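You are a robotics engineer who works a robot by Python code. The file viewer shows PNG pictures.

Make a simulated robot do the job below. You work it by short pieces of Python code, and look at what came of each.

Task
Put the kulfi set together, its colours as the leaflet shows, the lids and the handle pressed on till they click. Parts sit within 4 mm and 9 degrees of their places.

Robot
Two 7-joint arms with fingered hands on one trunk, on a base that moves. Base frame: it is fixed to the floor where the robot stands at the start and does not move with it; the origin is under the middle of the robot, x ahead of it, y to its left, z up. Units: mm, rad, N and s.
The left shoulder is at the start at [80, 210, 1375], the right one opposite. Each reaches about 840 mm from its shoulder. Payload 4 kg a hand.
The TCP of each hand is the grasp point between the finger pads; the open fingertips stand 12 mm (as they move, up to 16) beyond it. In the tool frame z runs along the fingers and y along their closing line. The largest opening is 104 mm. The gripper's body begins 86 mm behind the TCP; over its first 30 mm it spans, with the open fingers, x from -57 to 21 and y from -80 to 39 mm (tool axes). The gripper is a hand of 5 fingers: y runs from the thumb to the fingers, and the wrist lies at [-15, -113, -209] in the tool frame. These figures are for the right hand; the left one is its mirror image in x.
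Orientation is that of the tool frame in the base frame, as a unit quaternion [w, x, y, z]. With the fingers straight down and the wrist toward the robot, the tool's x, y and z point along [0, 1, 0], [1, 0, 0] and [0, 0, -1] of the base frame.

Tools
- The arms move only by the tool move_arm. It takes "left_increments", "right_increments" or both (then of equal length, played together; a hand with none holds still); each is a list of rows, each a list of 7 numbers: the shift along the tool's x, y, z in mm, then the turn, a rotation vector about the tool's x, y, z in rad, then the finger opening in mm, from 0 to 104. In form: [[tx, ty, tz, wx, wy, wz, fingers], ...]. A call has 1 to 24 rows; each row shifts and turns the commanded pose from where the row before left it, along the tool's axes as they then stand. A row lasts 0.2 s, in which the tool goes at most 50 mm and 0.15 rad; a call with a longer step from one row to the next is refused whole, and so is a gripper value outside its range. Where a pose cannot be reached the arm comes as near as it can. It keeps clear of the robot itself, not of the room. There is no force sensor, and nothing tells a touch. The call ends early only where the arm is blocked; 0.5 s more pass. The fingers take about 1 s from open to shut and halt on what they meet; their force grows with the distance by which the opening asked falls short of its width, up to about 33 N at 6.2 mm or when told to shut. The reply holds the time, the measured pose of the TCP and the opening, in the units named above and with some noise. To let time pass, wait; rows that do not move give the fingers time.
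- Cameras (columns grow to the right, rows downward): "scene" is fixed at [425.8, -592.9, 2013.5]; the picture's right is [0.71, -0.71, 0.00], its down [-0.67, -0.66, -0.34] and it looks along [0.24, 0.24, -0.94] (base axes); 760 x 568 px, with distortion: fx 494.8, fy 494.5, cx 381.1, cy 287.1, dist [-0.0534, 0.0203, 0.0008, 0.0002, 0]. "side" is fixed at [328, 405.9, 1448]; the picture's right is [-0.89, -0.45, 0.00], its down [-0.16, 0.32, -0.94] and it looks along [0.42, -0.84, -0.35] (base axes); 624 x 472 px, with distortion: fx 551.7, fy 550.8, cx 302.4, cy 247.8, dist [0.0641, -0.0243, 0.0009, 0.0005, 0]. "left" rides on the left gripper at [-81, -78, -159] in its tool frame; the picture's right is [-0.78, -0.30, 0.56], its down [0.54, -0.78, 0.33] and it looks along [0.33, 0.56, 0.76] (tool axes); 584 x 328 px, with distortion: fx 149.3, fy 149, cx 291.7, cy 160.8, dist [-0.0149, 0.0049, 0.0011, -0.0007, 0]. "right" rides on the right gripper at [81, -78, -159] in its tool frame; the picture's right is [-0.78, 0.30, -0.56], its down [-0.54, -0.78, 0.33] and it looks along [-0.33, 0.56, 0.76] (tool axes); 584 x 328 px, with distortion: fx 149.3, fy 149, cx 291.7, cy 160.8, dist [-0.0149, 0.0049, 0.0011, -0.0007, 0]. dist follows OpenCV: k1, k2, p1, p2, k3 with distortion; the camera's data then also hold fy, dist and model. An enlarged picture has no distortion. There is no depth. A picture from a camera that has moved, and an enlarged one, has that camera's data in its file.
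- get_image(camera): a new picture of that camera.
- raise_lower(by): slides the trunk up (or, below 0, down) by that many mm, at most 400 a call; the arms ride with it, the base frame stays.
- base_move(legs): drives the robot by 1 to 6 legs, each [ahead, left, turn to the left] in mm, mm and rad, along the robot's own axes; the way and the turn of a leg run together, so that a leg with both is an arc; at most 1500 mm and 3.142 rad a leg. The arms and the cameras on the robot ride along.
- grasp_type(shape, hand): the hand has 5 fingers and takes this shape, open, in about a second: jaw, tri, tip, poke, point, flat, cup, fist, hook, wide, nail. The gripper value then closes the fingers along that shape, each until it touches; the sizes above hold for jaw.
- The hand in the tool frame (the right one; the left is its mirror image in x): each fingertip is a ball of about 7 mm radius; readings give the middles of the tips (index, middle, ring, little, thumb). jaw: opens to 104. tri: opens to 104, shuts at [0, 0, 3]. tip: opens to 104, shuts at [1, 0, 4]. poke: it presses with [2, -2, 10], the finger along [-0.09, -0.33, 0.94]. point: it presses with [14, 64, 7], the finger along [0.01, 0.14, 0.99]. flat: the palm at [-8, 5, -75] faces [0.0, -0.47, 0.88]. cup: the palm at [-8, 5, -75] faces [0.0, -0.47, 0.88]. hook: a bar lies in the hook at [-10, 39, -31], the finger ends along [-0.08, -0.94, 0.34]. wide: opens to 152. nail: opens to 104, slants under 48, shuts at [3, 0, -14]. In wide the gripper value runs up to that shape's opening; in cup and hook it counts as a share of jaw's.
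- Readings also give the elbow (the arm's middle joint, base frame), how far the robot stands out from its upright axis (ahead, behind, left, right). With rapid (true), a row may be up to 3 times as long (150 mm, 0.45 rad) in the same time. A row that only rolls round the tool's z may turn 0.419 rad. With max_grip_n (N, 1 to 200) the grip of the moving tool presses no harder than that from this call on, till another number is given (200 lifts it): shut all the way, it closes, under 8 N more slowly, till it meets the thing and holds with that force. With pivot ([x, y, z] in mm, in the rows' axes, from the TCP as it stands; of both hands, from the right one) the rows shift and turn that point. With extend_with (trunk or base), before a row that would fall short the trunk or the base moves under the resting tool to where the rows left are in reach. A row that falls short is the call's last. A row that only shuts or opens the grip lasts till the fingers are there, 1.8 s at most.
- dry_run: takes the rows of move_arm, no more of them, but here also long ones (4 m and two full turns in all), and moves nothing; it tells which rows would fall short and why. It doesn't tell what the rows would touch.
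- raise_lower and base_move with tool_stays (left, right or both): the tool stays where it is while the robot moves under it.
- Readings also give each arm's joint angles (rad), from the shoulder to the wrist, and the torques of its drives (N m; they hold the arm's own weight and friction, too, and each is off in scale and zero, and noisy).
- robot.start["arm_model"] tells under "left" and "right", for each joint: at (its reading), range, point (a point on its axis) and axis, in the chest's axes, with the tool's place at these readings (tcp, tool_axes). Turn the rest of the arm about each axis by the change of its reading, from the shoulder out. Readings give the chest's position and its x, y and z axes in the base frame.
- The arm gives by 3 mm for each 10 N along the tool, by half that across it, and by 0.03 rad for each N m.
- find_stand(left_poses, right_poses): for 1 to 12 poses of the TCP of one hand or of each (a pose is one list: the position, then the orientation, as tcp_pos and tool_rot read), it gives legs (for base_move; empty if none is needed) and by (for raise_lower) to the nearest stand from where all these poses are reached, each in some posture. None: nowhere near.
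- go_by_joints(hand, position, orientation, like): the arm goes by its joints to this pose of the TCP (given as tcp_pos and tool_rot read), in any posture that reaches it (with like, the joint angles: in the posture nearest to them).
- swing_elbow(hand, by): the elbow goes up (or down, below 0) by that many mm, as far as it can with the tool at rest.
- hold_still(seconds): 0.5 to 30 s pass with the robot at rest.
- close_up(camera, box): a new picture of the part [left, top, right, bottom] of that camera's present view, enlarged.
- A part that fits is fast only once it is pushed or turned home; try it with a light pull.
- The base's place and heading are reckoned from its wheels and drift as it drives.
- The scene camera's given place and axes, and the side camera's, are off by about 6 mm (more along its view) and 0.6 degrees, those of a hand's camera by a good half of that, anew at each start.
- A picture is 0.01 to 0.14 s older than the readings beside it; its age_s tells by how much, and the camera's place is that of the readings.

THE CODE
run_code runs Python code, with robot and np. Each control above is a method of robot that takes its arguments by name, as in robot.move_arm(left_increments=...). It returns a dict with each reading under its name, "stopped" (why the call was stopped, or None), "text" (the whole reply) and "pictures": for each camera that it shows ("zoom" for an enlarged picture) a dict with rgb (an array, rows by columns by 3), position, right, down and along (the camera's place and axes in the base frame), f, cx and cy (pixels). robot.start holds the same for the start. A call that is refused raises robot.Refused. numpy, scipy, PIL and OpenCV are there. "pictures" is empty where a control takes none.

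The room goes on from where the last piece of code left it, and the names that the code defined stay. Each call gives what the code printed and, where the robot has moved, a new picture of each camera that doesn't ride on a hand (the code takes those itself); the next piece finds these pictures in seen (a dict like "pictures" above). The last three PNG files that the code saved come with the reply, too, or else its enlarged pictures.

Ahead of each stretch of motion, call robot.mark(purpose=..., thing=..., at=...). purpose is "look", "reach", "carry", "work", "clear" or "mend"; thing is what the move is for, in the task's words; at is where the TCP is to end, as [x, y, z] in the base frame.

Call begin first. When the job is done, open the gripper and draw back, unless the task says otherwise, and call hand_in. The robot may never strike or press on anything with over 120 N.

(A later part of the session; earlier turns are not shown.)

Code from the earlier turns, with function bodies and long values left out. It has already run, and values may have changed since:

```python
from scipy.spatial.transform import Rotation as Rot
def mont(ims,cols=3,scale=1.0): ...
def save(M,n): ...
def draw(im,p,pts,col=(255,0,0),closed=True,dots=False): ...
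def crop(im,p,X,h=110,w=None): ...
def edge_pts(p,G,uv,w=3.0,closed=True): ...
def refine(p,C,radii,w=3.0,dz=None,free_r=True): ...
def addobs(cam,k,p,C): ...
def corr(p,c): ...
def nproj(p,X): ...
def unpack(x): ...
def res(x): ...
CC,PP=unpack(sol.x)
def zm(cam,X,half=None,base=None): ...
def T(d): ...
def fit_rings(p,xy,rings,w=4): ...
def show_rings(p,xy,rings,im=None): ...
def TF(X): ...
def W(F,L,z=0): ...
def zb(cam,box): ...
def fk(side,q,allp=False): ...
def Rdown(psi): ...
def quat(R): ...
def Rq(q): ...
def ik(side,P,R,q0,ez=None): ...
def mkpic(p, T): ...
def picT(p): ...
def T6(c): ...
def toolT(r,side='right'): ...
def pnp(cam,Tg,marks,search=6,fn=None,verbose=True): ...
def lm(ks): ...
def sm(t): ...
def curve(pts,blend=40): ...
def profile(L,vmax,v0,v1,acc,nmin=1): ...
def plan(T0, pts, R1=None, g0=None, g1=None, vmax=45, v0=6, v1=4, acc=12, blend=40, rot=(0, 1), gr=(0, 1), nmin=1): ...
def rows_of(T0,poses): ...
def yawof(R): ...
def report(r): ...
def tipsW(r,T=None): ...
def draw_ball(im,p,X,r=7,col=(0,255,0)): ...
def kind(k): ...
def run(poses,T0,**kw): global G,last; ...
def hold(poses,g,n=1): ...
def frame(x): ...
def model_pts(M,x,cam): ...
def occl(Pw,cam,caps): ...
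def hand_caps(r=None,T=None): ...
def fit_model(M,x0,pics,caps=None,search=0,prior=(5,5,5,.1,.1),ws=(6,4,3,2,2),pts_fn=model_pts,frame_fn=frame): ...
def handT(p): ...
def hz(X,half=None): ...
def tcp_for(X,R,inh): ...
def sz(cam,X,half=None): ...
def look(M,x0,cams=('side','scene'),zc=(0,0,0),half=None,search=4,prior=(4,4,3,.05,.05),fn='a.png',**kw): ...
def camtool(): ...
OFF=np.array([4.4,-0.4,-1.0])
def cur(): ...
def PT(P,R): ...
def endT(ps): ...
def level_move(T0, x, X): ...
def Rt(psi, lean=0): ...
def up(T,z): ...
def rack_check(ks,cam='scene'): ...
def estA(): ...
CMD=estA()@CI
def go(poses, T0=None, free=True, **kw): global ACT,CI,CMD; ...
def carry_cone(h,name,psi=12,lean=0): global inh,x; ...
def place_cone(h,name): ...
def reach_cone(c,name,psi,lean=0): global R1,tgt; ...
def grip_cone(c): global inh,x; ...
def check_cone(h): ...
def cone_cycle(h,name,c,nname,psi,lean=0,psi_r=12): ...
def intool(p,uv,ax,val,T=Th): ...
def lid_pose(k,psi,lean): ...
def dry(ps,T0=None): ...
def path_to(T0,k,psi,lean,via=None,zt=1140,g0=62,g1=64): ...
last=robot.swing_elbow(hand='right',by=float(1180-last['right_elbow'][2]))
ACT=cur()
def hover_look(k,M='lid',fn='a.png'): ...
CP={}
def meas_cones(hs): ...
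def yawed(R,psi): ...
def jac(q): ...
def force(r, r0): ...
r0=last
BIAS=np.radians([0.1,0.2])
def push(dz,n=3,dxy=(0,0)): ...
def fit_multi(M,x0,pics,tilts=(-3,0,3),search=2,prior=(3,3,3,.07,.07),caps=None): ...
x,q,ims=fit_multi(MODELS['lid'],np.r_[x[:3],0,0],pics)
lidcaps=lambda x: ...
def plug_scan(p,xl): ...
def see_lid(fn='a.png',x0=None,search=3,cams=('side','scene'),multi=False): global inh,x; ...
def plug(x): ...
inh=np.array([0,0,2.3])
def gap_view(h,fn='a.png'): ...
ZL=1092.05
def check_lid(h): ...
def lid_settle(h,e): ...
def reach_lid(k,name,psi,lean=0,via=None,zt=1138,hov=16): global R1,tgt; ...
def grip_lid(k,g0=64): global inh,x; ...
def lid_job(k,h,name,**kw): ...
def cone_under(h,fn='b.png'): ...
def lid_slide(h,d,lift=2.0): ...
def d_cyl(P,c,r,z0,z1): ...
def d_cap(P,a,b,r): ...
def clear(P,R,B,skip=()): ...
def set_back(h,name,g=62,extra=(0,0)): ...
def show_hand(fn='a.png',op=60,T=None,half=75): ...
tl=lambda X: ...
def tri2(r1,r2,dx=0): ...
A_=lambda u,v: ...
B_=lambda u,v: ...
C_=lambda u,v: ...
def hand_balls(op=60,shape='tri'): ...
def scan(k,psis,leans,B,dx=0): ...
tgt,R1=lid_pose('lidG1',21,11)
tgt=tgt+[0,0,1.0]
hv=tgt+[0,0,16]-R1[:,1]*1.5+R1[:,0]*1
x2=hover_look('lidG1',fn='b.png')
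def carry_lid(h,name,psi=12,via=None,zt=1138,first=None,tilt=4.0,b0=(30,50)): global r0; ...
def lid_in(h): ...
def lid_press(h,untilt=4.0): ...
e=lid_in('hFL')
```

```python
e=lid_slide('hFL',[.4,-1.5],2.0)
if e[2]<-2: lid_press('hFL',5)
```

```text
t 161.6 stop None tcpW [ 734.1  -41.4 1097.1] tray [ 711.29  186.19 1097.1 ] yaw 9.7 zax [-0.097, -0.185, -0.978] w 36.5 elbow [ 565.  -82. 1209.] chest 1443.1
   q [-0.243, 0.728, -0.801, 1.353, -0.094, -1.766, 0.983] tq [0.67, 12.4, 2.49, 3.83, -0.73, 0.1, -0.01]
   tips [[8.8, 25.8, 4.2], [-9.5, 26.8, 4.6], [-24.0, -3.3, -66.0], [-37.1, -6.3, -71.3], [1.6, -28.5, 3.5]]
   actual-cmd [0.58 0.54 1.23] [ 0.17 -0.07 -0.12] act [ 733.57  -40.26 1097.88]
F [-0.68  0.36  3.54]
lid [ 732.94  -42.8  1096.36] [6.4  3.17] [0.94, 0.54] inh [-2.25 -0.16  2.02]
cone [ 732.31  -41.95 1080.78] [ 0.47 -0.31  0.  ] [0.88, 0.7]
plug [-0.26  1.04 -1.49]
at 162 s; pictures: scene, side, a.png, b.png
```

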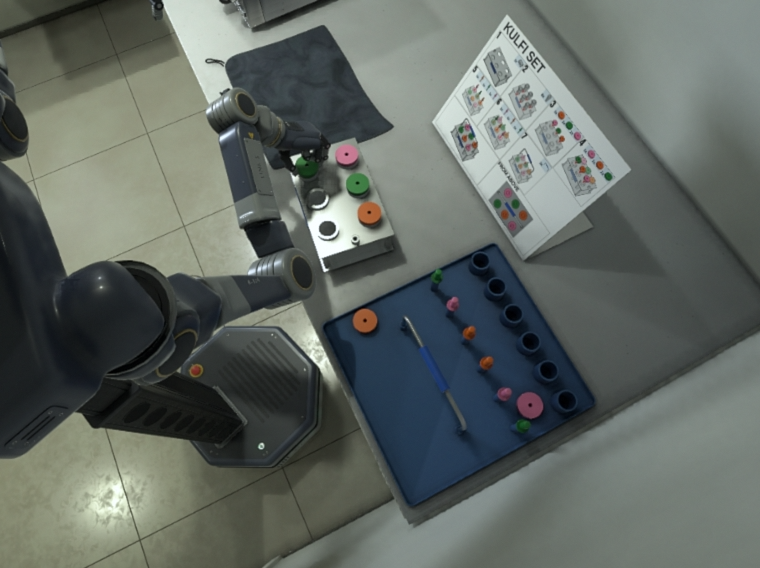

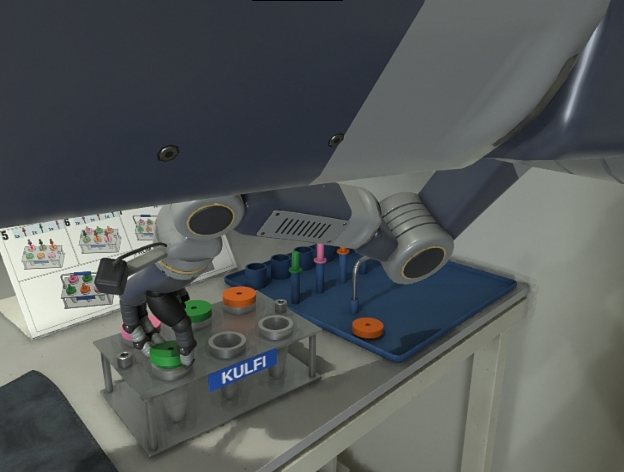

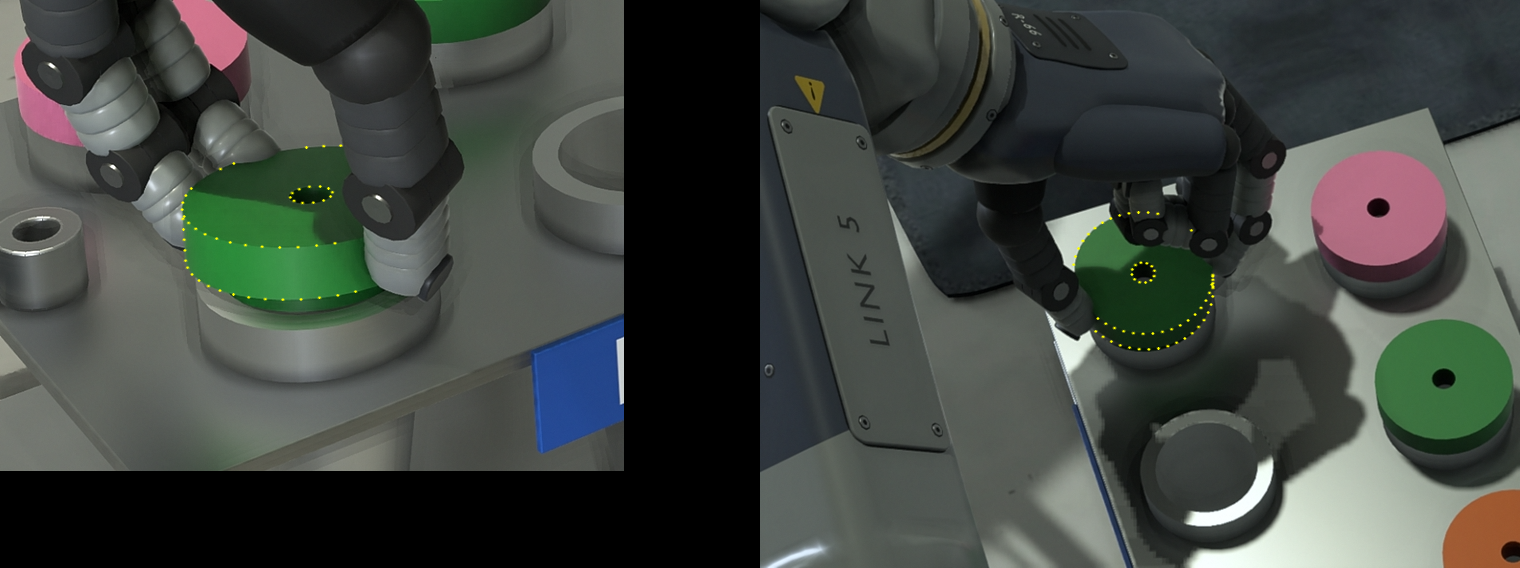

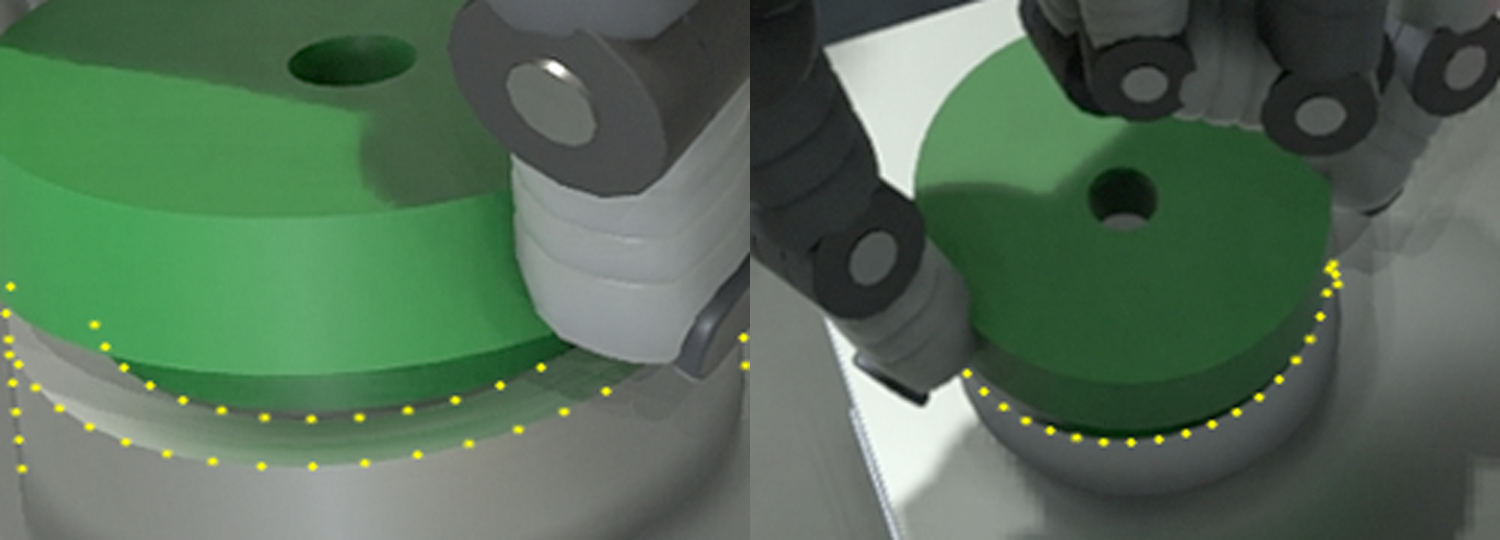

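```python
e=lid_slide('hFL',[-.2,-1.0],3.5)
if e[2]<-2: lid_press('hFL',5)
```

```text
t 163.2 stop None tcpW [ 732.7  -41.9 1096. ] tray [ 710.11  185.29 1096.  ] yaw 9.7 zax [-0.1, -0.188, -0.977] w 36.2 elbow [ 562.  -86. 1209.] chest 1443.9
   q [-0.237, 0.723, -0.803, 1.36, -0.098, -1.768, 0.979] tq [0.75, 13.62, 2.35, 5.11, -1.15, 0.08, 0.02]
   tips [[8.8, 25.8, 4.2], [-9.5, 26.8, 4.6], [-24.0, -3.3, -66.0], [-37.1, -6.3, -71.3], [1.6, -28.5, 3.5]]
   actual-cmd [-0.24 -0.71  0.47] [ 0.   -0.05 -0.16] act [ 732.55  -42.51 1097.11]
F [ 0.02  0.68 -0.18]
lid [ 732.48  -44.08 1094.77] [-0.56  4.88] [0.78, 0.74] inh [-1.06  0.31  2.59]
plug [-1.23 -2.33 -3.15]
t 164.5 stop None tcpW [ 734.2  -39.6 1089.4] tray [ 710.83  187.94 1089.4 ] yaw 9.6 zax [0.003, -0.187, -0.982] w 37.4 elbow [ 555.  -96. 1202.] chest 1444.7
   q [-0.23, 0.674, -0.845, 1.381, -0.195, -1.709, 1.037] tq [0.24, 2.45, 1.06, 0.06, 1.31, 0.0, 0.04]
   tips [[9.8, 25.8, 4.2], [-8.9, 26.2, 3.2], [-24.0, -3.3, -66.0], [-37.1, -6.3, -71.3], [-1.6, -29.5, 3.3]]
   actual-cmd [ 0.27  1.92 11.42] [ 0.12 -0.79 -0.19] act [ 733.06  -39.89 1090.35]
F [-0.75 -1.15 22.63]
lid [ 731.69  -43.2  1092.09] [-0.66  0.89] [0.73, 0.72] inh [-3.73 -0.84 -1.1 ]
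pressed: above seat 0.0396869132316624
t 165.8 stop None tcpW [ 733.4  -42.7 1097.1] tray [ 711.03  184.74 1097.1 ] yaw 9.8 zax [-0.011, -0.188, -0.982] w 36.6 elbow [ 559.  -94. 1204.] chest 1443.8
   q [-0.216, 0.691, -0.862, 1.405, -0.168, -1.742, 1.03] tq [0.55, 14.86, 2.82, 4.66, -1.47, 0.17, 0.06]
   tips [[9.8, 25.8, 4.2], [-8.2, 26.1, 4.0], [-24.0, -3.3, -66.0], [-37.1, -6.3, -71.3], [-0.9, -30.2, 2.4]]
   actual-cmd [ 0.15 -0.51 -0.59] [-0.    0.06 -0.12] act [ 732.94  -42.32 1097.34]
F [-1.29  0.61 -1.13]
lid [ 731.7   -44.39 1096.32] [0.23 1.32] [0.76, 0.77] inh [-2.   -0.95  1.4 ]
pulled: above seat 4.273767267471612
at 166 s; pictures: scene, side, a.png, b.png
```

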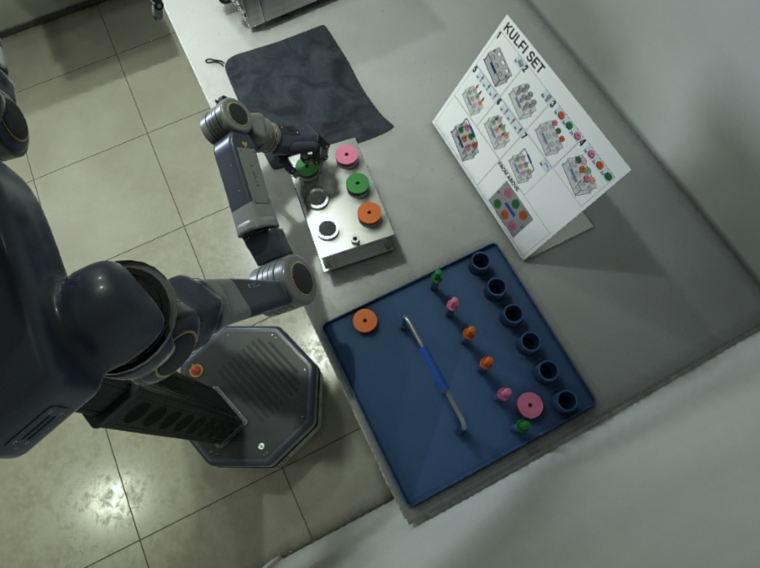

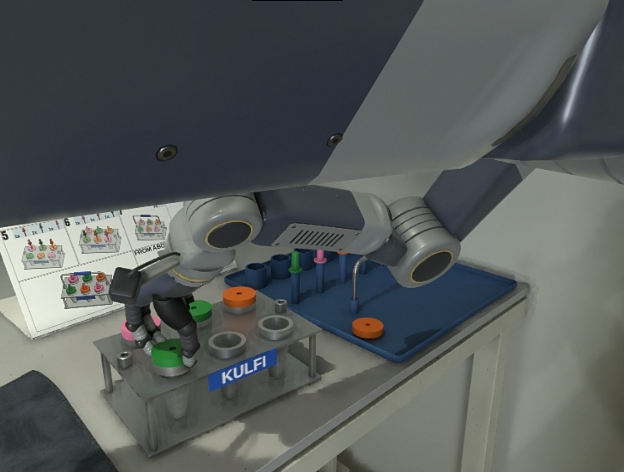

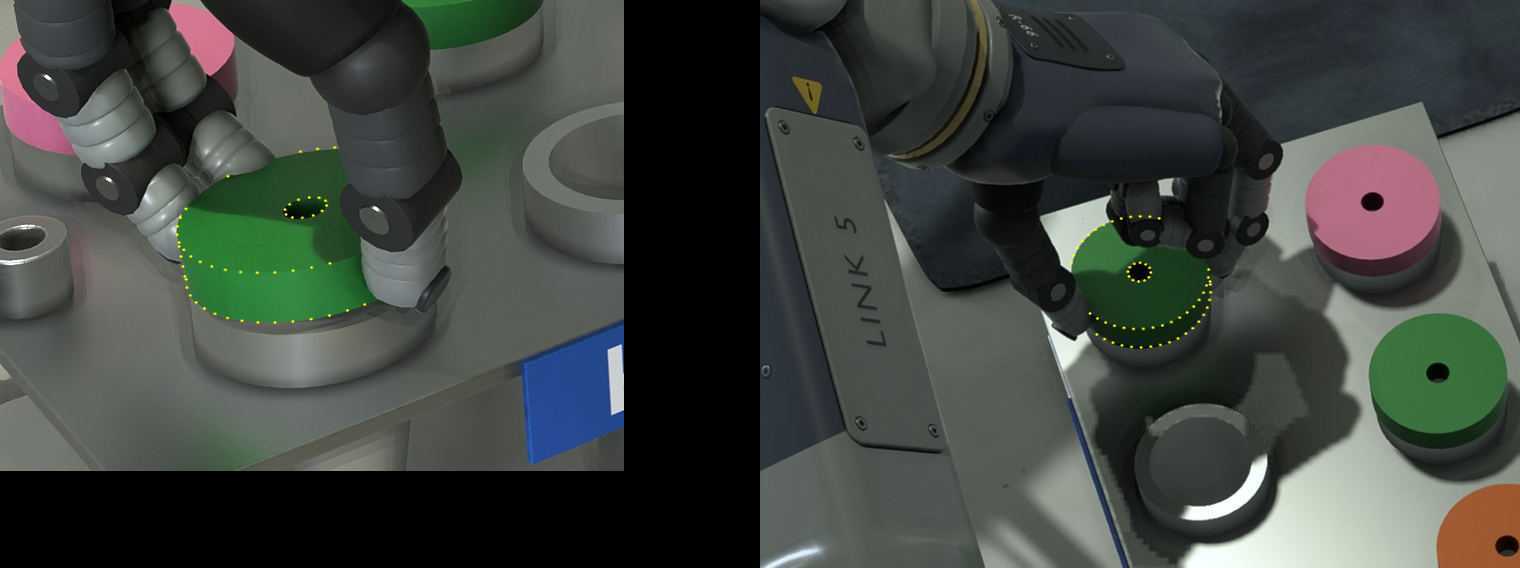

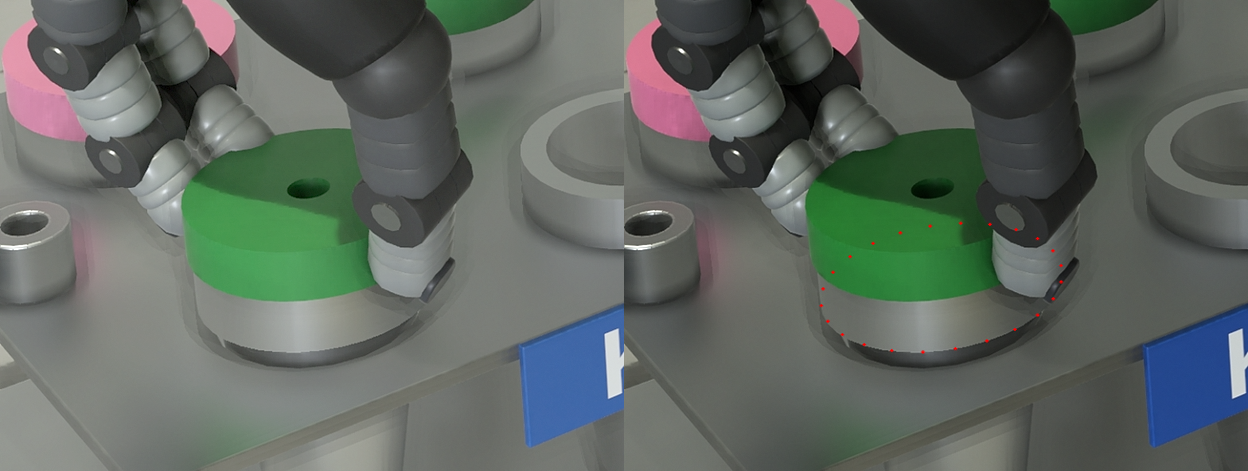

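```python
set_back('hFL','the green lid')
reach_lid('lidO1','an orange lid',0,0)
check_lid('hFL'); assert np.linalg.norm((ACT[:3,3]-tgt)[:2])<5
grip_lid('lidO1'); meas_cones(['hFM']); carry_lid('hFM','the orange lid',psi=12,tilt=0)
last=robot.hold_still(seconds=0.5); ACT=cur(); see_lid(x0=x); print('plug after a pause',plug(x)-CP['hFM'])
```

```text
t 167.6 stop None tcpW [ 730.6  -41.3 1091. ] tray [ 707.93  185.21 1091.  ] yaw 9.8 zax [-0.011, -0.191, -0.981] w 61.6 elbow [ 558.  -95. 1200.] chest 1443.9
   q [-0.218, 0.681, -0.867, 1.401, -0.175, -1.735, 1.037] tq [0.21, 13.57, 2.38, 4.85, -1.07, 0.16, 0.08]
   tips [[9.0, 38.9, 3.4], [-8.8, 38.5, 4.4], [-24.8, -5.7, -56.9], [-36.9, -7.4, -64.2], [0.2, -39.1, 3.1]]
   actual-cmd [-0.25 -0.38 -1.12] [-0.16 -0.   -0.12] act [ 731.5   -40.98 1092.23]
16 every row is in reach
t 171.0 stop None tcpW [ 596.1 -362.2 1026.6] tray [ 678.55 -161.49 1026.6 ] yaw -0.2 zax [-0.004, -0.001, -1.0] w 62.8 elbow [ 279. -108. 1175.] chest 1443.8
   q [0.873, -0.4, -0.382, 2.089, 0.002, -1.087, -0.248] tq [0.3, 1.2, -0.06, 5.9, -0.09, 0.5, 0.1]
   tips [[9.0, 38.9, 4.0], [-8.8, 38.8, 3.1], [-25.3, -7.0, -55.6], [-35.7, -8.3, -61.8], [0.6, -39.5, 2.6]]
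   actual-cmd [ 0.88 -0.34  0.  ] [-0.14  0.05 -0.14] act [ 597.18 -360.96 1026.7 ]
hover err [ 0.88 -0.34 16.  ]
lid on hFL [ 730.14  -43.58 1091.98] [0.13 0.54] [0.77, 0.72] off the hole [-0.53 -1.13]
t 173.8 stop None tcpW [ 596.2 -361.  1009.6] tray [ 678.28 -160.32 1009.6 ] yaw -0.2 zax [-0.004, -0.001, -1.0] w 38.4 elbow [ 275. -107. 1174.] chest 1443.8
   q [0.867, -0.412, -0.368, 2.04, 0.009, -1.026, -0.258] tq [0.38, 0.91, 0.29, 6.19, 0.02, 0.54, 0.05]
   tips [[9.4, 27.7, 4.1], [-8.1, 27.1, 5.0], [-25.0, -6.3, -63.4], [-35.5, -7.9, -68.6], [0.4, -28.8, 3.7]]
   actual-cmd [-0.35 -0.29 -0.13] [-0.04  0.12 -0.17] act [ 595.73 -360.83 1010.58]
[-0.87  1.05  0.37] [-0.09  0.45] [0.92, 0.79]
inh [ 0.79 -0.56  1.67]
hFM [ 699.63 -111.21 1080.79] [0.1  0.25] [0.83, 0.82] [0.95 0.11]
13 every row is in reach
t 176.9 stop None tcpW [ 701.  -113.  1104.5] tray [ 701.8   107.89 1104.5 ] yaw 11.9 zax [-0.003, 0.0, -1.0] w 39.0 elbow [ 506. -173. 1161.] chest 1442.7
   q [0.185, 0.405, -0.935, 1.82, -0.166, -1.639, 0.841] tq [-0.19, 9.5, 2.34, 4.9, -0.86, 0.41, 0.08]
   tips [[9.8, 27.5, 4.3], [-8.1, 27.1, 5.0], [-25.5, -3.7, -65.1], [-36.9, -4.6, -69.7], [-1.0, -29.9, 2.3]]
   actual-cmd [ 0.74 -1.79 -0.36] [-0.16  0.05 -0.1 ] act [ 700.84 -113.85 1105.1 ]
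lid [ 700.18 -112.01 1103.58] [0.25 0.66] [0.93, 0.47] inh [ 1.76 -0.84  1.51]
plug [ 0.42 -0.75  5.59]
lid [ 700.48 -111.8  1103.93] [0.15 0.7 ] [0.88, 0.53] inh [ 1.84 -0.62  1.5 ]
plug after a pause [ 0.7  -0.57  5.94]
at 177 s; pictures: scene, side, b.png, a.png
```

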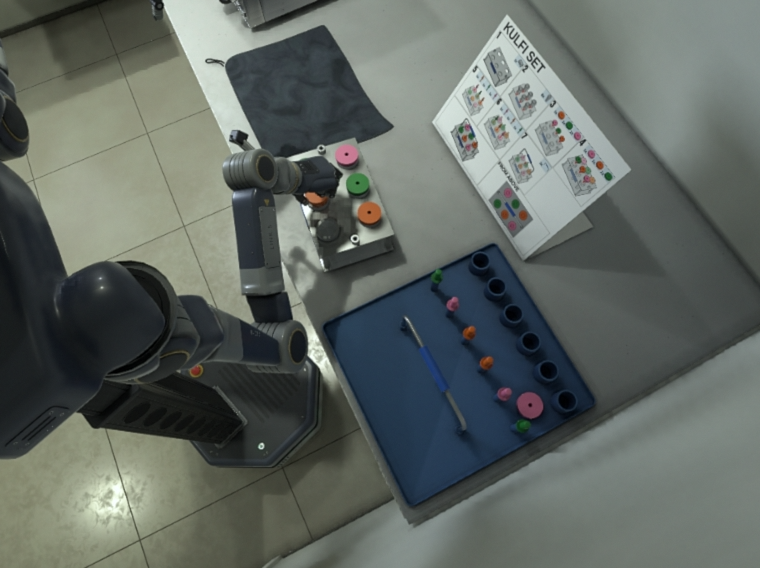

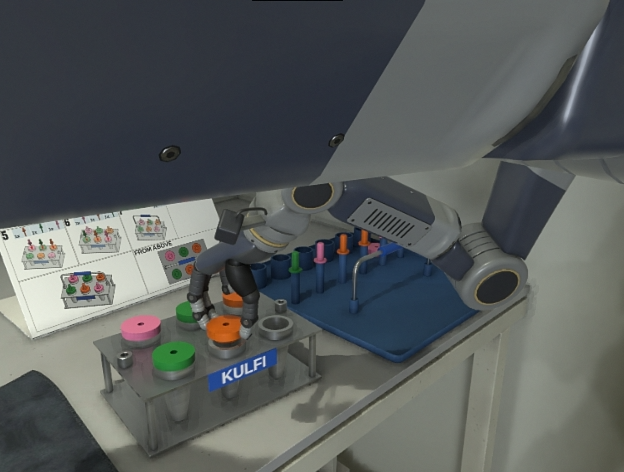

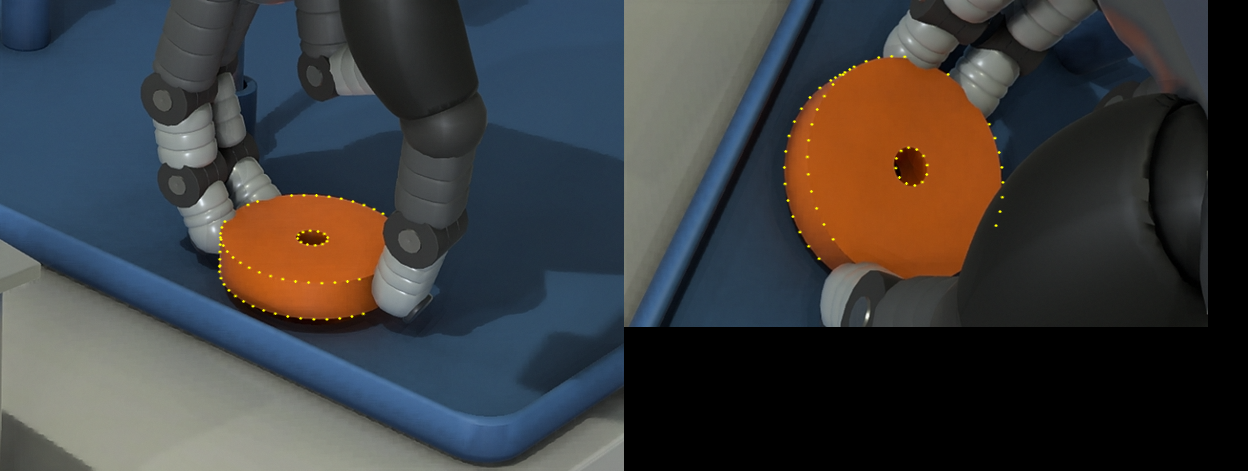

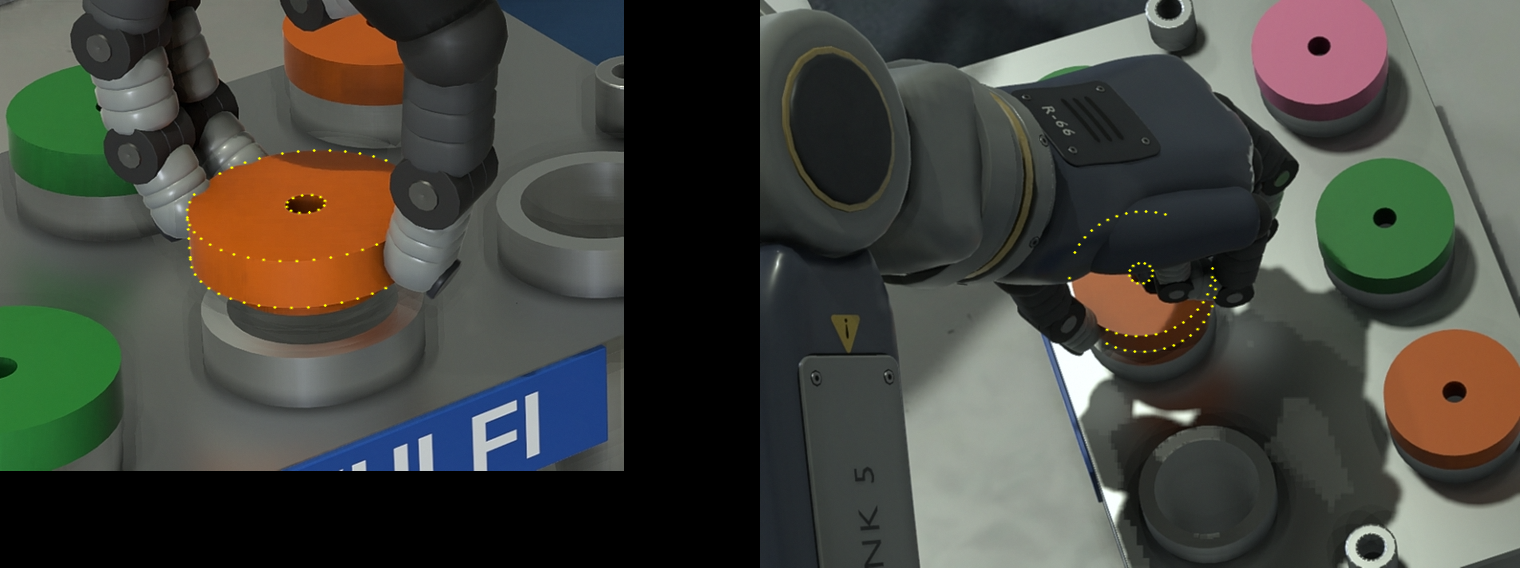

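```python
def step(d,n=2,g=0):
    d=np.array(d,float); go([(CMD[:3,3]+d*np.r_[[min(1,(i+1)/max(1,n-1))]*2,(i+1)/n],CMD[:3,:3],g) for i in range(n)],free=False); print('F',force(last,r0))
def lid_in2(h):
    d=CP[h]+[0,0,1.5]-plug(x)
    if d[2]<-1: 
        step(d,2); see_lid(x0=np.r_[x[:3]+d,x[3:]],search=2); print('plug',plug(x)-CP[h])
    d=CP[h]+[0,0,-2.7]-plug(x); P_=CMD[:3,3].copy(); R_=CMD[:3,:3].copy(); H=plug(x)[2]-CP[h][2]
    go([(P_+np.r_[d[:2],min(0,.8-H)],R_,0),(P_+np.r_[d[:2],-H-.8],R_,0),(P_+d,R_,0)],free=False); print('F',force(last,r0)); see_lid(x0=np.r_[x[:3]+d*.6,x[3:]])
    if (plug(x)-CP[h])[2]>-1.9: CP[h]=cone_under(h)
    e=plug(x)-CP[h]; print('plug',e); return e
robot.mark(purpose='work',thing='the orange lid',at=list(CMD[:3,3]-[0,0,12]-OFF))
e=lid_in2('hFM')
if e[2]<-1.9: lid_press('hFM',0)
```

```text
t 178.1 stop None tcpW [ 700.3 -110.3 1100.6] tray [ 700.3   110.24 1100.6 ] yaw 11.9 zax [-0.003, 0.0, -1.0] w 38.5 elbow [ 501. -174. 1160.] chest 1442.7
   q [0.187, 0.393, -0.939, 1.817, -0.175, -1.627, 0.843] tq [0.0, 9.21, 2.06, 5.1, -0.79, 0.35, 0.11]
   tips [[9.8, 27.5, 4.3], [-8.1, 27.1, 5.0], [-25.5, -3.7, -65.1], [-36.9, -4.6, -69.7], [-0.2, -30.7, 3.2]]
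   actual-cmd [ 0.38 -1.34  0.58] [-0.06 -0.13 -0.12] act [ 700.08 -113.2  1101.47]
F [ 0.73  0.11 -0.22]
lid [ 699.41 -110.41 1099.51] [-0.94  1.05] [0.88, 0.5] inh [ 2.71 -0.97  1.95]
plug [-0.48  0.49  1.53]
t 179.2 stop None tcpW [ 699.9 -113.1 1095.9] tray [ 700.78  107.45 1095.9 ] yaw 11.9 zax [-0.003, 0.0, -1.0] w 38.5 elbow [ 495. -177. 1159.] chest 1442.7
   q [0.194, 0.382, -0.941, 1.81, -0.182, -1.613, 0.841] tq [-0.32, 9.04, 2.13, 4.76, -0.76, 0.43, 0.1]
   tips [[9.8, 27.5, 4.3], [-8.1, 27.1, 5.0], [-25.5, -3.7, -65.1], [-36.9, -4.6, -69.7], [-0.2, -30.7, 3.2]]
   actual-cmd [ 0.59 -1.62  1.69] [-0.07 -0.1  -0.07] act [ 700.77 -113.97 1098.34]
F [ 0.07 -0.42  0.8 ]
lid [ 699.77 -111.38 1095.28] [-0.99  0.97] [0.91, 0.47] inh [ 2.48 -1.27  3.05]
plug [-0.09 -0.49 -2.7 ]
t 180.4 stop None tcpW [ 701.4 -111.7 1088.9] tray [ 701.78  109.25 1088.9 ] yaw 11.9 zax [0.016, 0.003, -1.0] w 39.1 elbow [ 487. -180. 1157.] chest 1444.4
   q [0.202, 0.356, -0.944, 1.792, -0.204, -1.562, 0.841] tq [0.51, -0.72, -0.03, -0.63, 1.0, -0.89, -0.18]
   tips [[7.8, 26.4, 2.8], [-11.0, 25.1, 2.9], [-25.5, -3.7, -65.1], [-36.9, -4.6, -69.7], [-1.0, -30.0, 2.6]]
   actual-cmd [ 0.17  1.42 11.65] [ 0.25 -1.01 -0.03] act [ 700.34 -110.93 1090.07]
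F [ 2.27 -1.02 20.75]
lid [ 699.28 -110.99 1092.07] [0.37 0.47] [0.97, 0.46] inh [-0.15 -1.01 -2.02]
pressed: above seat 0.019596317706827904
t 181.6 stop None tcpW [ 700.5 -112.9 1096.2] tray [ 701.29  107.83 1096.2 ] yaw 11.9 zax [-0.003, -0.003, -1.0] w 37.7 elbow [ 496. -176. 1160.] chest 1442.6
   q [0.187, 0.379, -0.934, 1.81, -0.185, -1.611, 0.838] tq [-0.17, 9.04, 2.04, 5.38, -0.83, 0.36, 0.06]
   tips [[8.9, 26.5, 3.8], [-9.6, 25.8, 2.9], [-25.5, -3.7, -65.1], [-36.9, -4.6, -69.7], [-1.0, -30.0, 2.6]]
   actual-cmd [-0.95 -0.19 -0.65] [-0.19 -0.05 -0.02] act [ 699.22 -112.54 1096.78]
F [ 1.31  0.08 -0.84]
lid [ 699.43 -110.96 1096.44] [-0.22  1.99] [0.94, 0.5] inh [1.59 0.05 0.33]
pulled: above seat 4.385782641830929
at 182 s; pictures: scene, side, a.png, b.png
```

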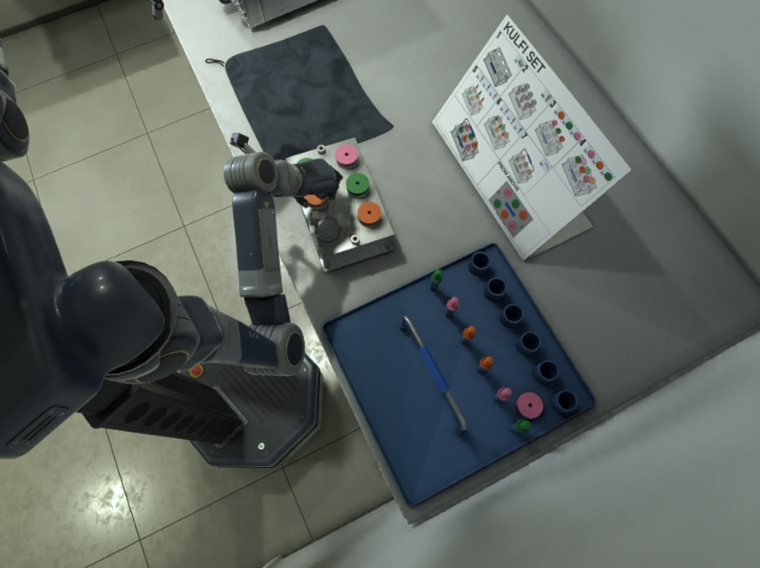

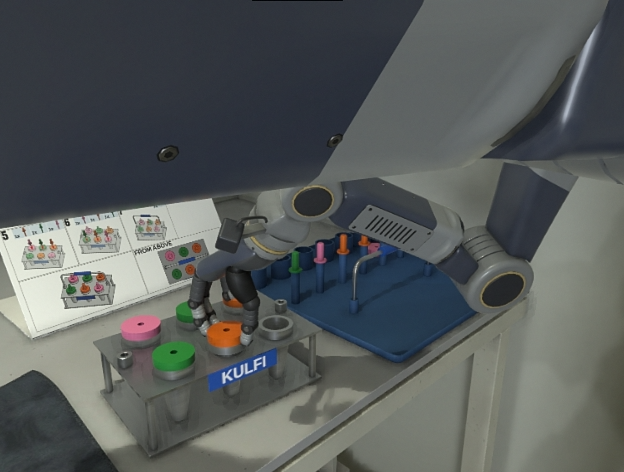

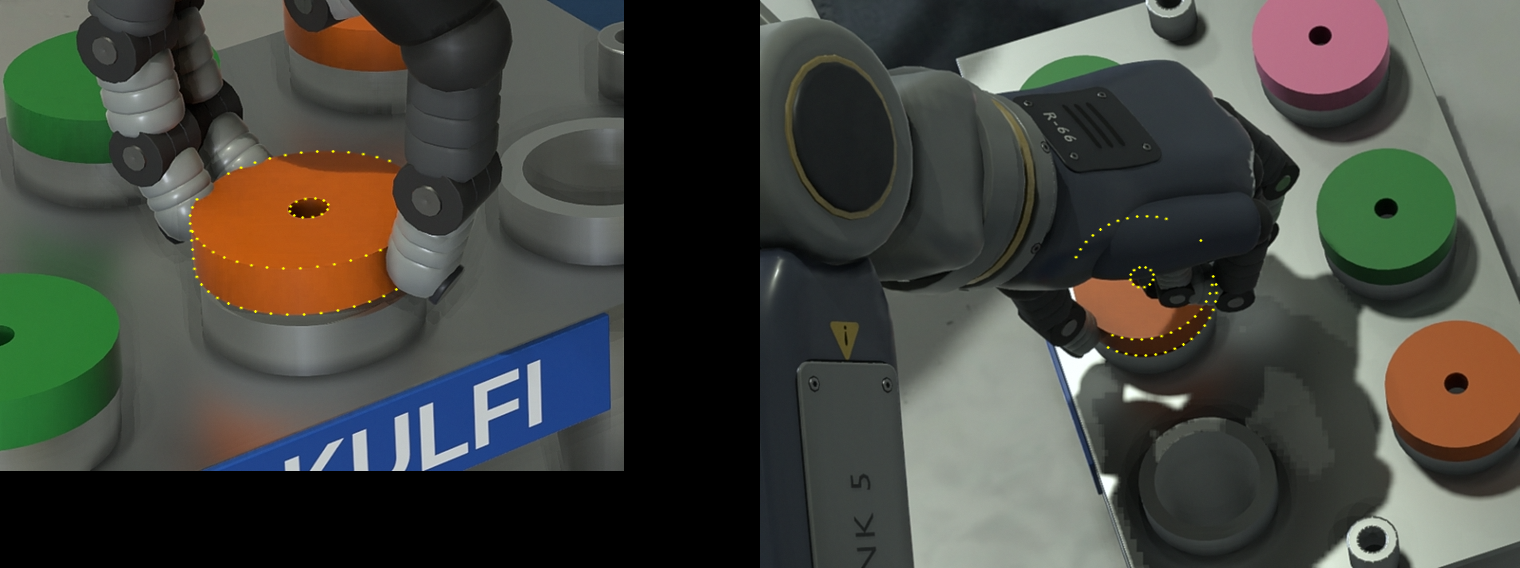

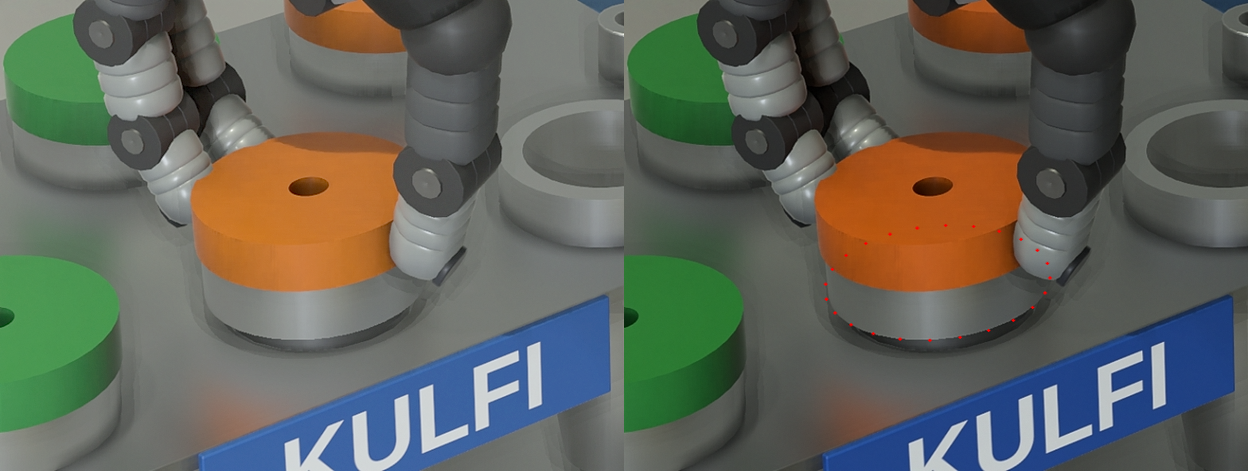

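```python
def lid_pose2(k,psi,lean,pitch=0,dx=0,dy=0):
    R=Rt(psi,lean)@Rot.from_rotvec([np.radians(pitch),0,0]).as_matrix(); return PP[k]+[0,0,-5.0]-R@np.array([-dx,0.3-dy,7.0]),R
sh=np.array(last['chest position'])+OFF+[77,-208,0]
def ev(B,psi,lean,pitch=0,dx=0,k='lidP2'):
    t,R=lid_pose2(k,psi,lean,pitch,dx); 
    return min(clear(t+[0,0,h],R,B) for h in range(0,110,8)),np.linalg.norm(t+R@[-15,-113,-209]-sh),t,R
B=hand_balls(57); res_=[]
for psi in range(-95,-60,5):
    for lean in (12,14,16,18):
        for dx in (0,1.5,3):
            for pitch in (-3,0,3):
                c,d,t,R=ev(B,psi,lean,pitch,dx); res_.append((c[0],c[1],psi,lean,dx,pitch,round(d)))
for lim in (580,590,600,615):
    print(lim,sorted([r for r in res_ if r[-1]<=lim],reverse=True)[:4])
Bt=hand_balls(57,'tip'); res2=[]
for psi in range(-6,8,2):
    for lean in (4,6,8,10,12):
        for dx in (0,1.5,3):
            for pitch in (-4,0,4):
                c,d,t,R=ev(Bt,psi,lean,pitch,dx); res2.append((c[0],c[1],psi,lean,dx,pitch,round(d)))
print('tip',sorted(res2,reverse=True)[:6])
```

```text
580 [(4.7, 'sG2', -75, 14, 1.5, -3, 579), (4.1, 'c6', -75, 14, 3, -3, 580), (3.8, 'sG2', -75, 12, 3, -3, 574), (3.7, 'c6', -70, 14, 0, -3, 568)]
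590 [(5.9, 'sG2', -75, 16, 0, -3, 584), (5.6, 'sG2', -75, 16, 0, 0, 588), (5.3, 'sG2', -80, 14, 3, -3, 590), (4.8, 'c6', -75, 18, 0, -3, 590)]
600 [(6.6, 'c6', -80, 16, 3, -3, 597), (6.3, 'sG2', -80, 16, 1.5, -3, 595), (5.9, 'sG2', -75, 16, 0, -3, 584), (5.6, 'sG2', -75, 16, 0, 0, 588)]
615 [(9.1, 'c6', -85, 18, 3, -3, 614), (8.2, 'sG2', -85, 18, 1.5, -3, 613), (7.5, 'sG2', -80, 18, 0, -3, 601), (7.4, 'c6', -80, 18, 1.5, 3, 611)]
tip [(8.1, 'c6', -2, 4, 3, -4, 524), (7.3, 'c6', -2, 6, 1.5, -4, 521), (7.3, 'c6', -2, 4, 3, 0, 531), (7.0, 'c5', 0, 6, 3, -4, 523), (6.8, 'sP2', -2, 6, 3, -4, 520), (6.8, 'sG2', -2, 4, 1.5, -4, 525)]
at 182 s; pictures: none, as the robot has not moved
```

```python
set_back('hFM','the orange lid')
for psi,lean,dx,pitch in ((-77,16,1,-3),(-80,17,1.5,-3),(-82,18,1.5,-3)):
    c,d,tgt,R1=ev(B,psi,lean,pitch,dx); hv=tgt+[0,0,105]
    ps=plan(CMD,[up(CMD,1138),np.r_[hv[:2],1138],hv],R1,62,57,blend=[(25,50),(45,15)],rot=(.12,.9),v1=6)
    print(psi,lean,c,round(d),end=' '); dry(ps+[(tgt+[0,0,50],R1,57),(tgt,R1,57),(tgt-[0,0,3],R1,57)])
ch=np.array(last['chest position'])+OFF; q=np.array(last['right_joint angles'])
c,d,tgt,R1=ev(B,-77,16,-3,1); hv=tgt+[0,0,105]; ps=plan(CMD,[up(CMD,1138),np.r_[hv[:2],1138],hv],R1,62,57,blend=[(25,50),(45,15)],rot=(.12,.9),v1=6)
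for i,(p_,R_,g_) in enumerate(ps+[(tgt+[0,0,50],R1,57),(tgt,R1,57)]):
    q,e=ik('right',p_-ch,R_,q); pts=fk('right',q,True)[2]
    if i%2==0 or i>len(ps)-2: print(i+1,TF(p_)[0].round(),round(e,1),q,TF(pts[3]+ch)[0].round(),clear(p_,R_,B))
```

```text
t 183.5 stop None tcpW [ 699.9 -113.1 1092.5] tray [ 700.78  107.45 1092.5 ] yaw 11.9 zax [-0.003, -0.003, -1.0] w 61.1 elbow [ 492. -179. 1156.] chest 1442.7
   q [0.192, 0.365, -0.937, 1.806, -0.194, -1.597, 0.836] tq [0.07, 8.44, 1.87, 5.25, -0.83, 0.37, 0.04]
   tips [[9.6, 38.2, 4.1], [-9.2, 37.8, 4.6], [-24.6, -6.7, -56.6], [-36.5, -8.2, -63.2], [-0.9, -39.8, 2.6]]
   actual-cmd [-0.81 -1.22 -0.48] [-0.09 -0.   -0.07] act [ 698.61 -113.93 1092.26]
-77 16 (6.3, 'sG2') 589 29 every row is in reach
-80 17 (7.5, 'sG2') 599 30 every row is in reach
-82 18 (8.3, 'c6') 606 31 every row is in reach
1 [ 700.  108. 1099.] 0.0 [ 0.19  0.38 -0.93  1.81 -0.17 -1.61  0.82] [ 496. -173. 1160.] (232.1, 'rimL')
3 [ 702.  102. 1127.] 0.0 [ 0.18  0.44 -0.9   1.87 -0.13 -1.7   0.81] [ 512. -169. 1166.] (243.5, 'rimL')
5 [ 718.   57. 1138.] 0.0 [ 0.33  0.39 -0.87  1.96 -0.1  -1.7   0.65] [ 495. -186. 1160.] (208.9, 'sG1')
7 [ 737.    1. 1138.] 0.0 [ 0.47  0.33 -0.82  2.   -0.09 -1.68  0.52] [ 474. -197. 1154.] (158.5, 'sG1')
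9 [ 757.  -56. 1138.] 0.0 [ 0.56  0.33 -0.76  1.99 -0.13 -1.72  0.51] [ 472. -203. 1154.] (99.9, 'sG1')
11 [ 776. -112. 1138.] 0.0 [ 0.6   0.38 -0.71  1.93 -0.2  -1.79  0.58] [ 483. -209. 1158.] (48.5, 'sG1')
13 [ 795. -169. 1138.] 0.0 [ 0.62  0.46 -0.65  1.82 -0.28 -1.86  0.69] [ 504. -217. 1167.] (35.5, 'sG1')
15 [ 815. -225. 1138.] 0.0 [ 0.64  0.56 -0.59  1.65 -0.34 -1.91  0.81] [ 528. -226. 1180.] (33.7, 'sP1')
17 [ 834. -282. 1138.] 0.0 [ 0.65  0.67 -0.53  1.44 -0.39 -1.93  0.91] [ 554. -237. 1197.] (34.9, 'sO1')
19 [ 854. -338. 1138.] 0.0 [ 0.68  0.79 -0.48  1.21 -0.41 -1.89  0.99] [ 578. -249. 1219.] (32.8, 'sO1')
21 [ 873. -395. 1138.] 0.0 [ 0.71  0.91 -0.45  0.98 -0.4  -1.79  1.02] [ 599. -265. 1245.] (33.1, 'sO2')
23 [ 890. -442. 1137.] 0.0 [ 0.75  1.01 -0.43  0.79 -0.38 -1.66  1.  ] [ 611. -279. 1267.] (41.4, 'sP2')
25 [ 897. -463. 1122.] 0.0 [ 0.76  1.04 -0.42  0.66 -0.38 -1.57  1.02] [ 616. -283. 1276.] (33.4, 'wall')
26 [ 897. -463. 1115.] 0.0 [ 0.75  1.04 -0.42  0.65 -0.38 -1.56  1.03] [ 615. -282. 1274.] (31.0, 'sP2')
27 [ 897. -463. 1060.] 0.0 [ 0.73  1.01 -0.43  0.5  -0.39 -1.42  1.12] [ 614. -275. 1268.] (21.3, 'sP2')
28 [ 897. -463. 1010.] 0.0 [ 0.68  1.04 -0.43  0.27 -0.39 -1.26  1.23] [ 623. -266. 1275.] (6.3, 'sG2')
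at 183 s; pictures: scene, side
```

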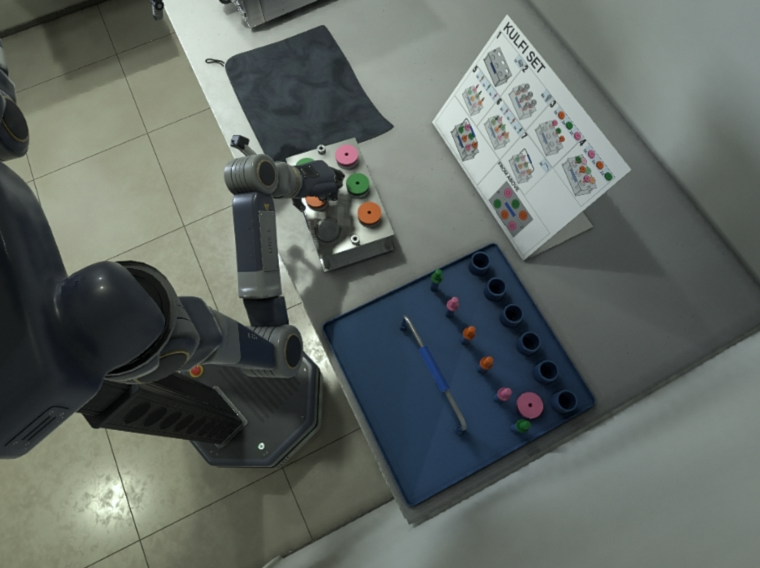

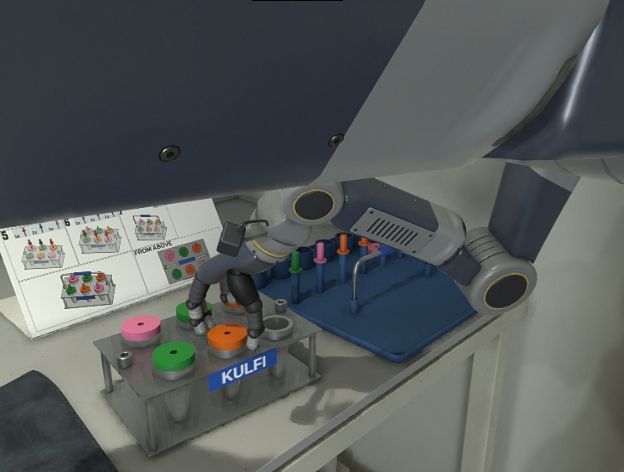

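```python
def dry(ps,T0=None):
    ps=list(ps)
    while len(ps)>24: ps=ps[1:-4:2]+ps[-4:]
    rr=rows_of(CMD if T0 is None else T0,ps); r=robot.dry_run(right_increments=rr); t=r['text'].split('\n')[0]; print(len(rr),t); return t.startswith('every row')
def sm(t):
    t=np.clip(t,0,1); a=.2; v=1/(1-a)
    return np.where(t<a,v*t*t/(2*a),np.where(t>1-a,1-v*(1-t)**2/(2*a),v*(t-a/2)))
for psi,lean,dx,pitch in ((-75,15,1,-3),(-77,16,1,-3),(-80,17,1.5,-3),(-82,18,1.5,-3)):
    c,d,tgt,R1=ev(B,psi,lean,pitch,dx); hv=tgt+[0,0,105]
    ps=plan(CMD,[up(CMD,1138),np.r_[hv[:2],1138],hv],R1,62,57,blend=[(25,50),(45,15)],rot=(.06,.95),v1=6)
    print(psi,lean,c,round(d),len(ps),end=' '); dry(ps+[(tgt+[0,0,50],R1,57),(tgt,R1,57),(tgt-[0,0,3],R1,57)])
```

```text
-75 15 (5.5, 'c6') 582 19 22 every row is in reach
-77 16 (6.3, 'sG2') 589 19 22 every row is in reach
-80 17 (7.5, 'sG2') 599 20 23 every row is in reach
-82 18 (8.3, 'c6') 606 20 23 right hand would fall short: row 22, 23 (row 22: joint 4 at its end (1 is at the shoulder); short by 8.0 mm and 0.0 rad; the last pose is in reach with the trunk moved by -50.0 mm; with extend_with the robot looks for a place from which the rows are in reach)
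at 183 s; pictures: scene, side
```

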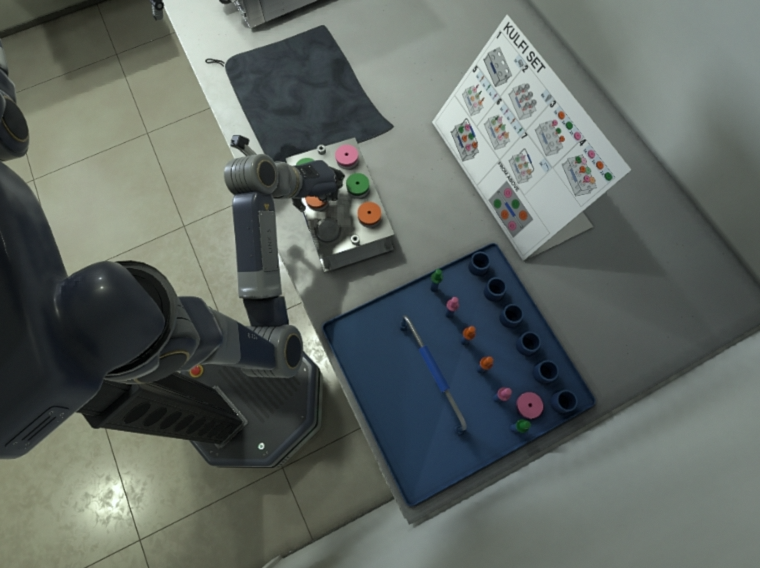

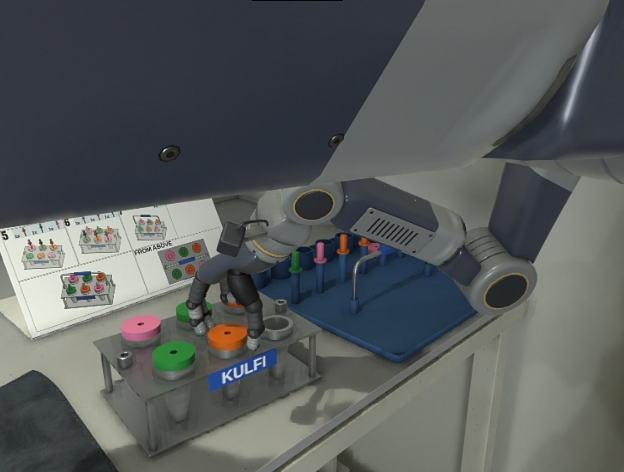

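```python
c,d,tgt,R1=ev(B,-76,15.5,-3,1); hv=tgt+[0,0,52]; print(c,d)
ps=plan(CMD,[up(CMD,1140),np.r_[hv[:2],1140],hv],R1,62,57,blend=[(25,50),(40,25)],rot=(.06,.86),v1=4)
print(min(clear(p_,R_,B) for p_,R_,g_ in ps)); assert dry(ps+[(tgt,R1,57)])
robot.mark(purpose='reach',thing='the last pink lid',at=list(tgt-OFF))
go(ps); print('hover err',ACT[:3,3]-hv); check_lid('hFM')
x2=hover_look('lidP2',fn='b.png'); print('lid in tool',np.linalg.inv(ACT)@np.r_[x2[:3],1],'wanted',np.linalg.inv(PT(hv,R1))@np.r_[PP['lidP2'],1]); show_hand(op=57);
```

```text
(5.9, 'sG2') 585.1487393092194
(20.5, 'sP2')
22 every row is in reach
t 188.8 stop None tcpW [ 711.5 -716.6 1060.8] tray [ 897.27 -463.27 1060.8 ] yaw -75.3 zax [-0.269, -0.031, -0.963] w 57.9 elbow [ 606. -279. 1261.] chest 1444.9
   q [0.747, 0.972, -0.417, 0.592, -0.393, -1.44, 1.094] tq [0.43, 18.3, 1.03, 5.13, -1.12, -0.01, 0.07]
   tips [[9.5, 35.9, 3.7], [-9.1, 36.0, 4.1], [-25.2, -6.6, -56.4], [-36.2, -7.9, -61.7], [0.0, -37.3, 3.0]]
   actual-cmd [-0.4   0.14  0.6 ] [ 0.1  -0.04  0.01] act [ 710.62 -715.71 1062.75]
hover err [-0.4   0.14  0.6 ]
lid on hFM [ 698.58 -111.33 1092.05] [0.12 0.51] [0.82, 0.75] off the hole [-0.1  -0.01]
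hand cam sees [-1.63  0.93 -0.76] [0.98]
lid in tool [10.66 -2.76 53.86  1.  ] wanted [11.56 -2.07 52.23  1.  ]
at 189 s; pictures: scene, side, b.png, a.png
```

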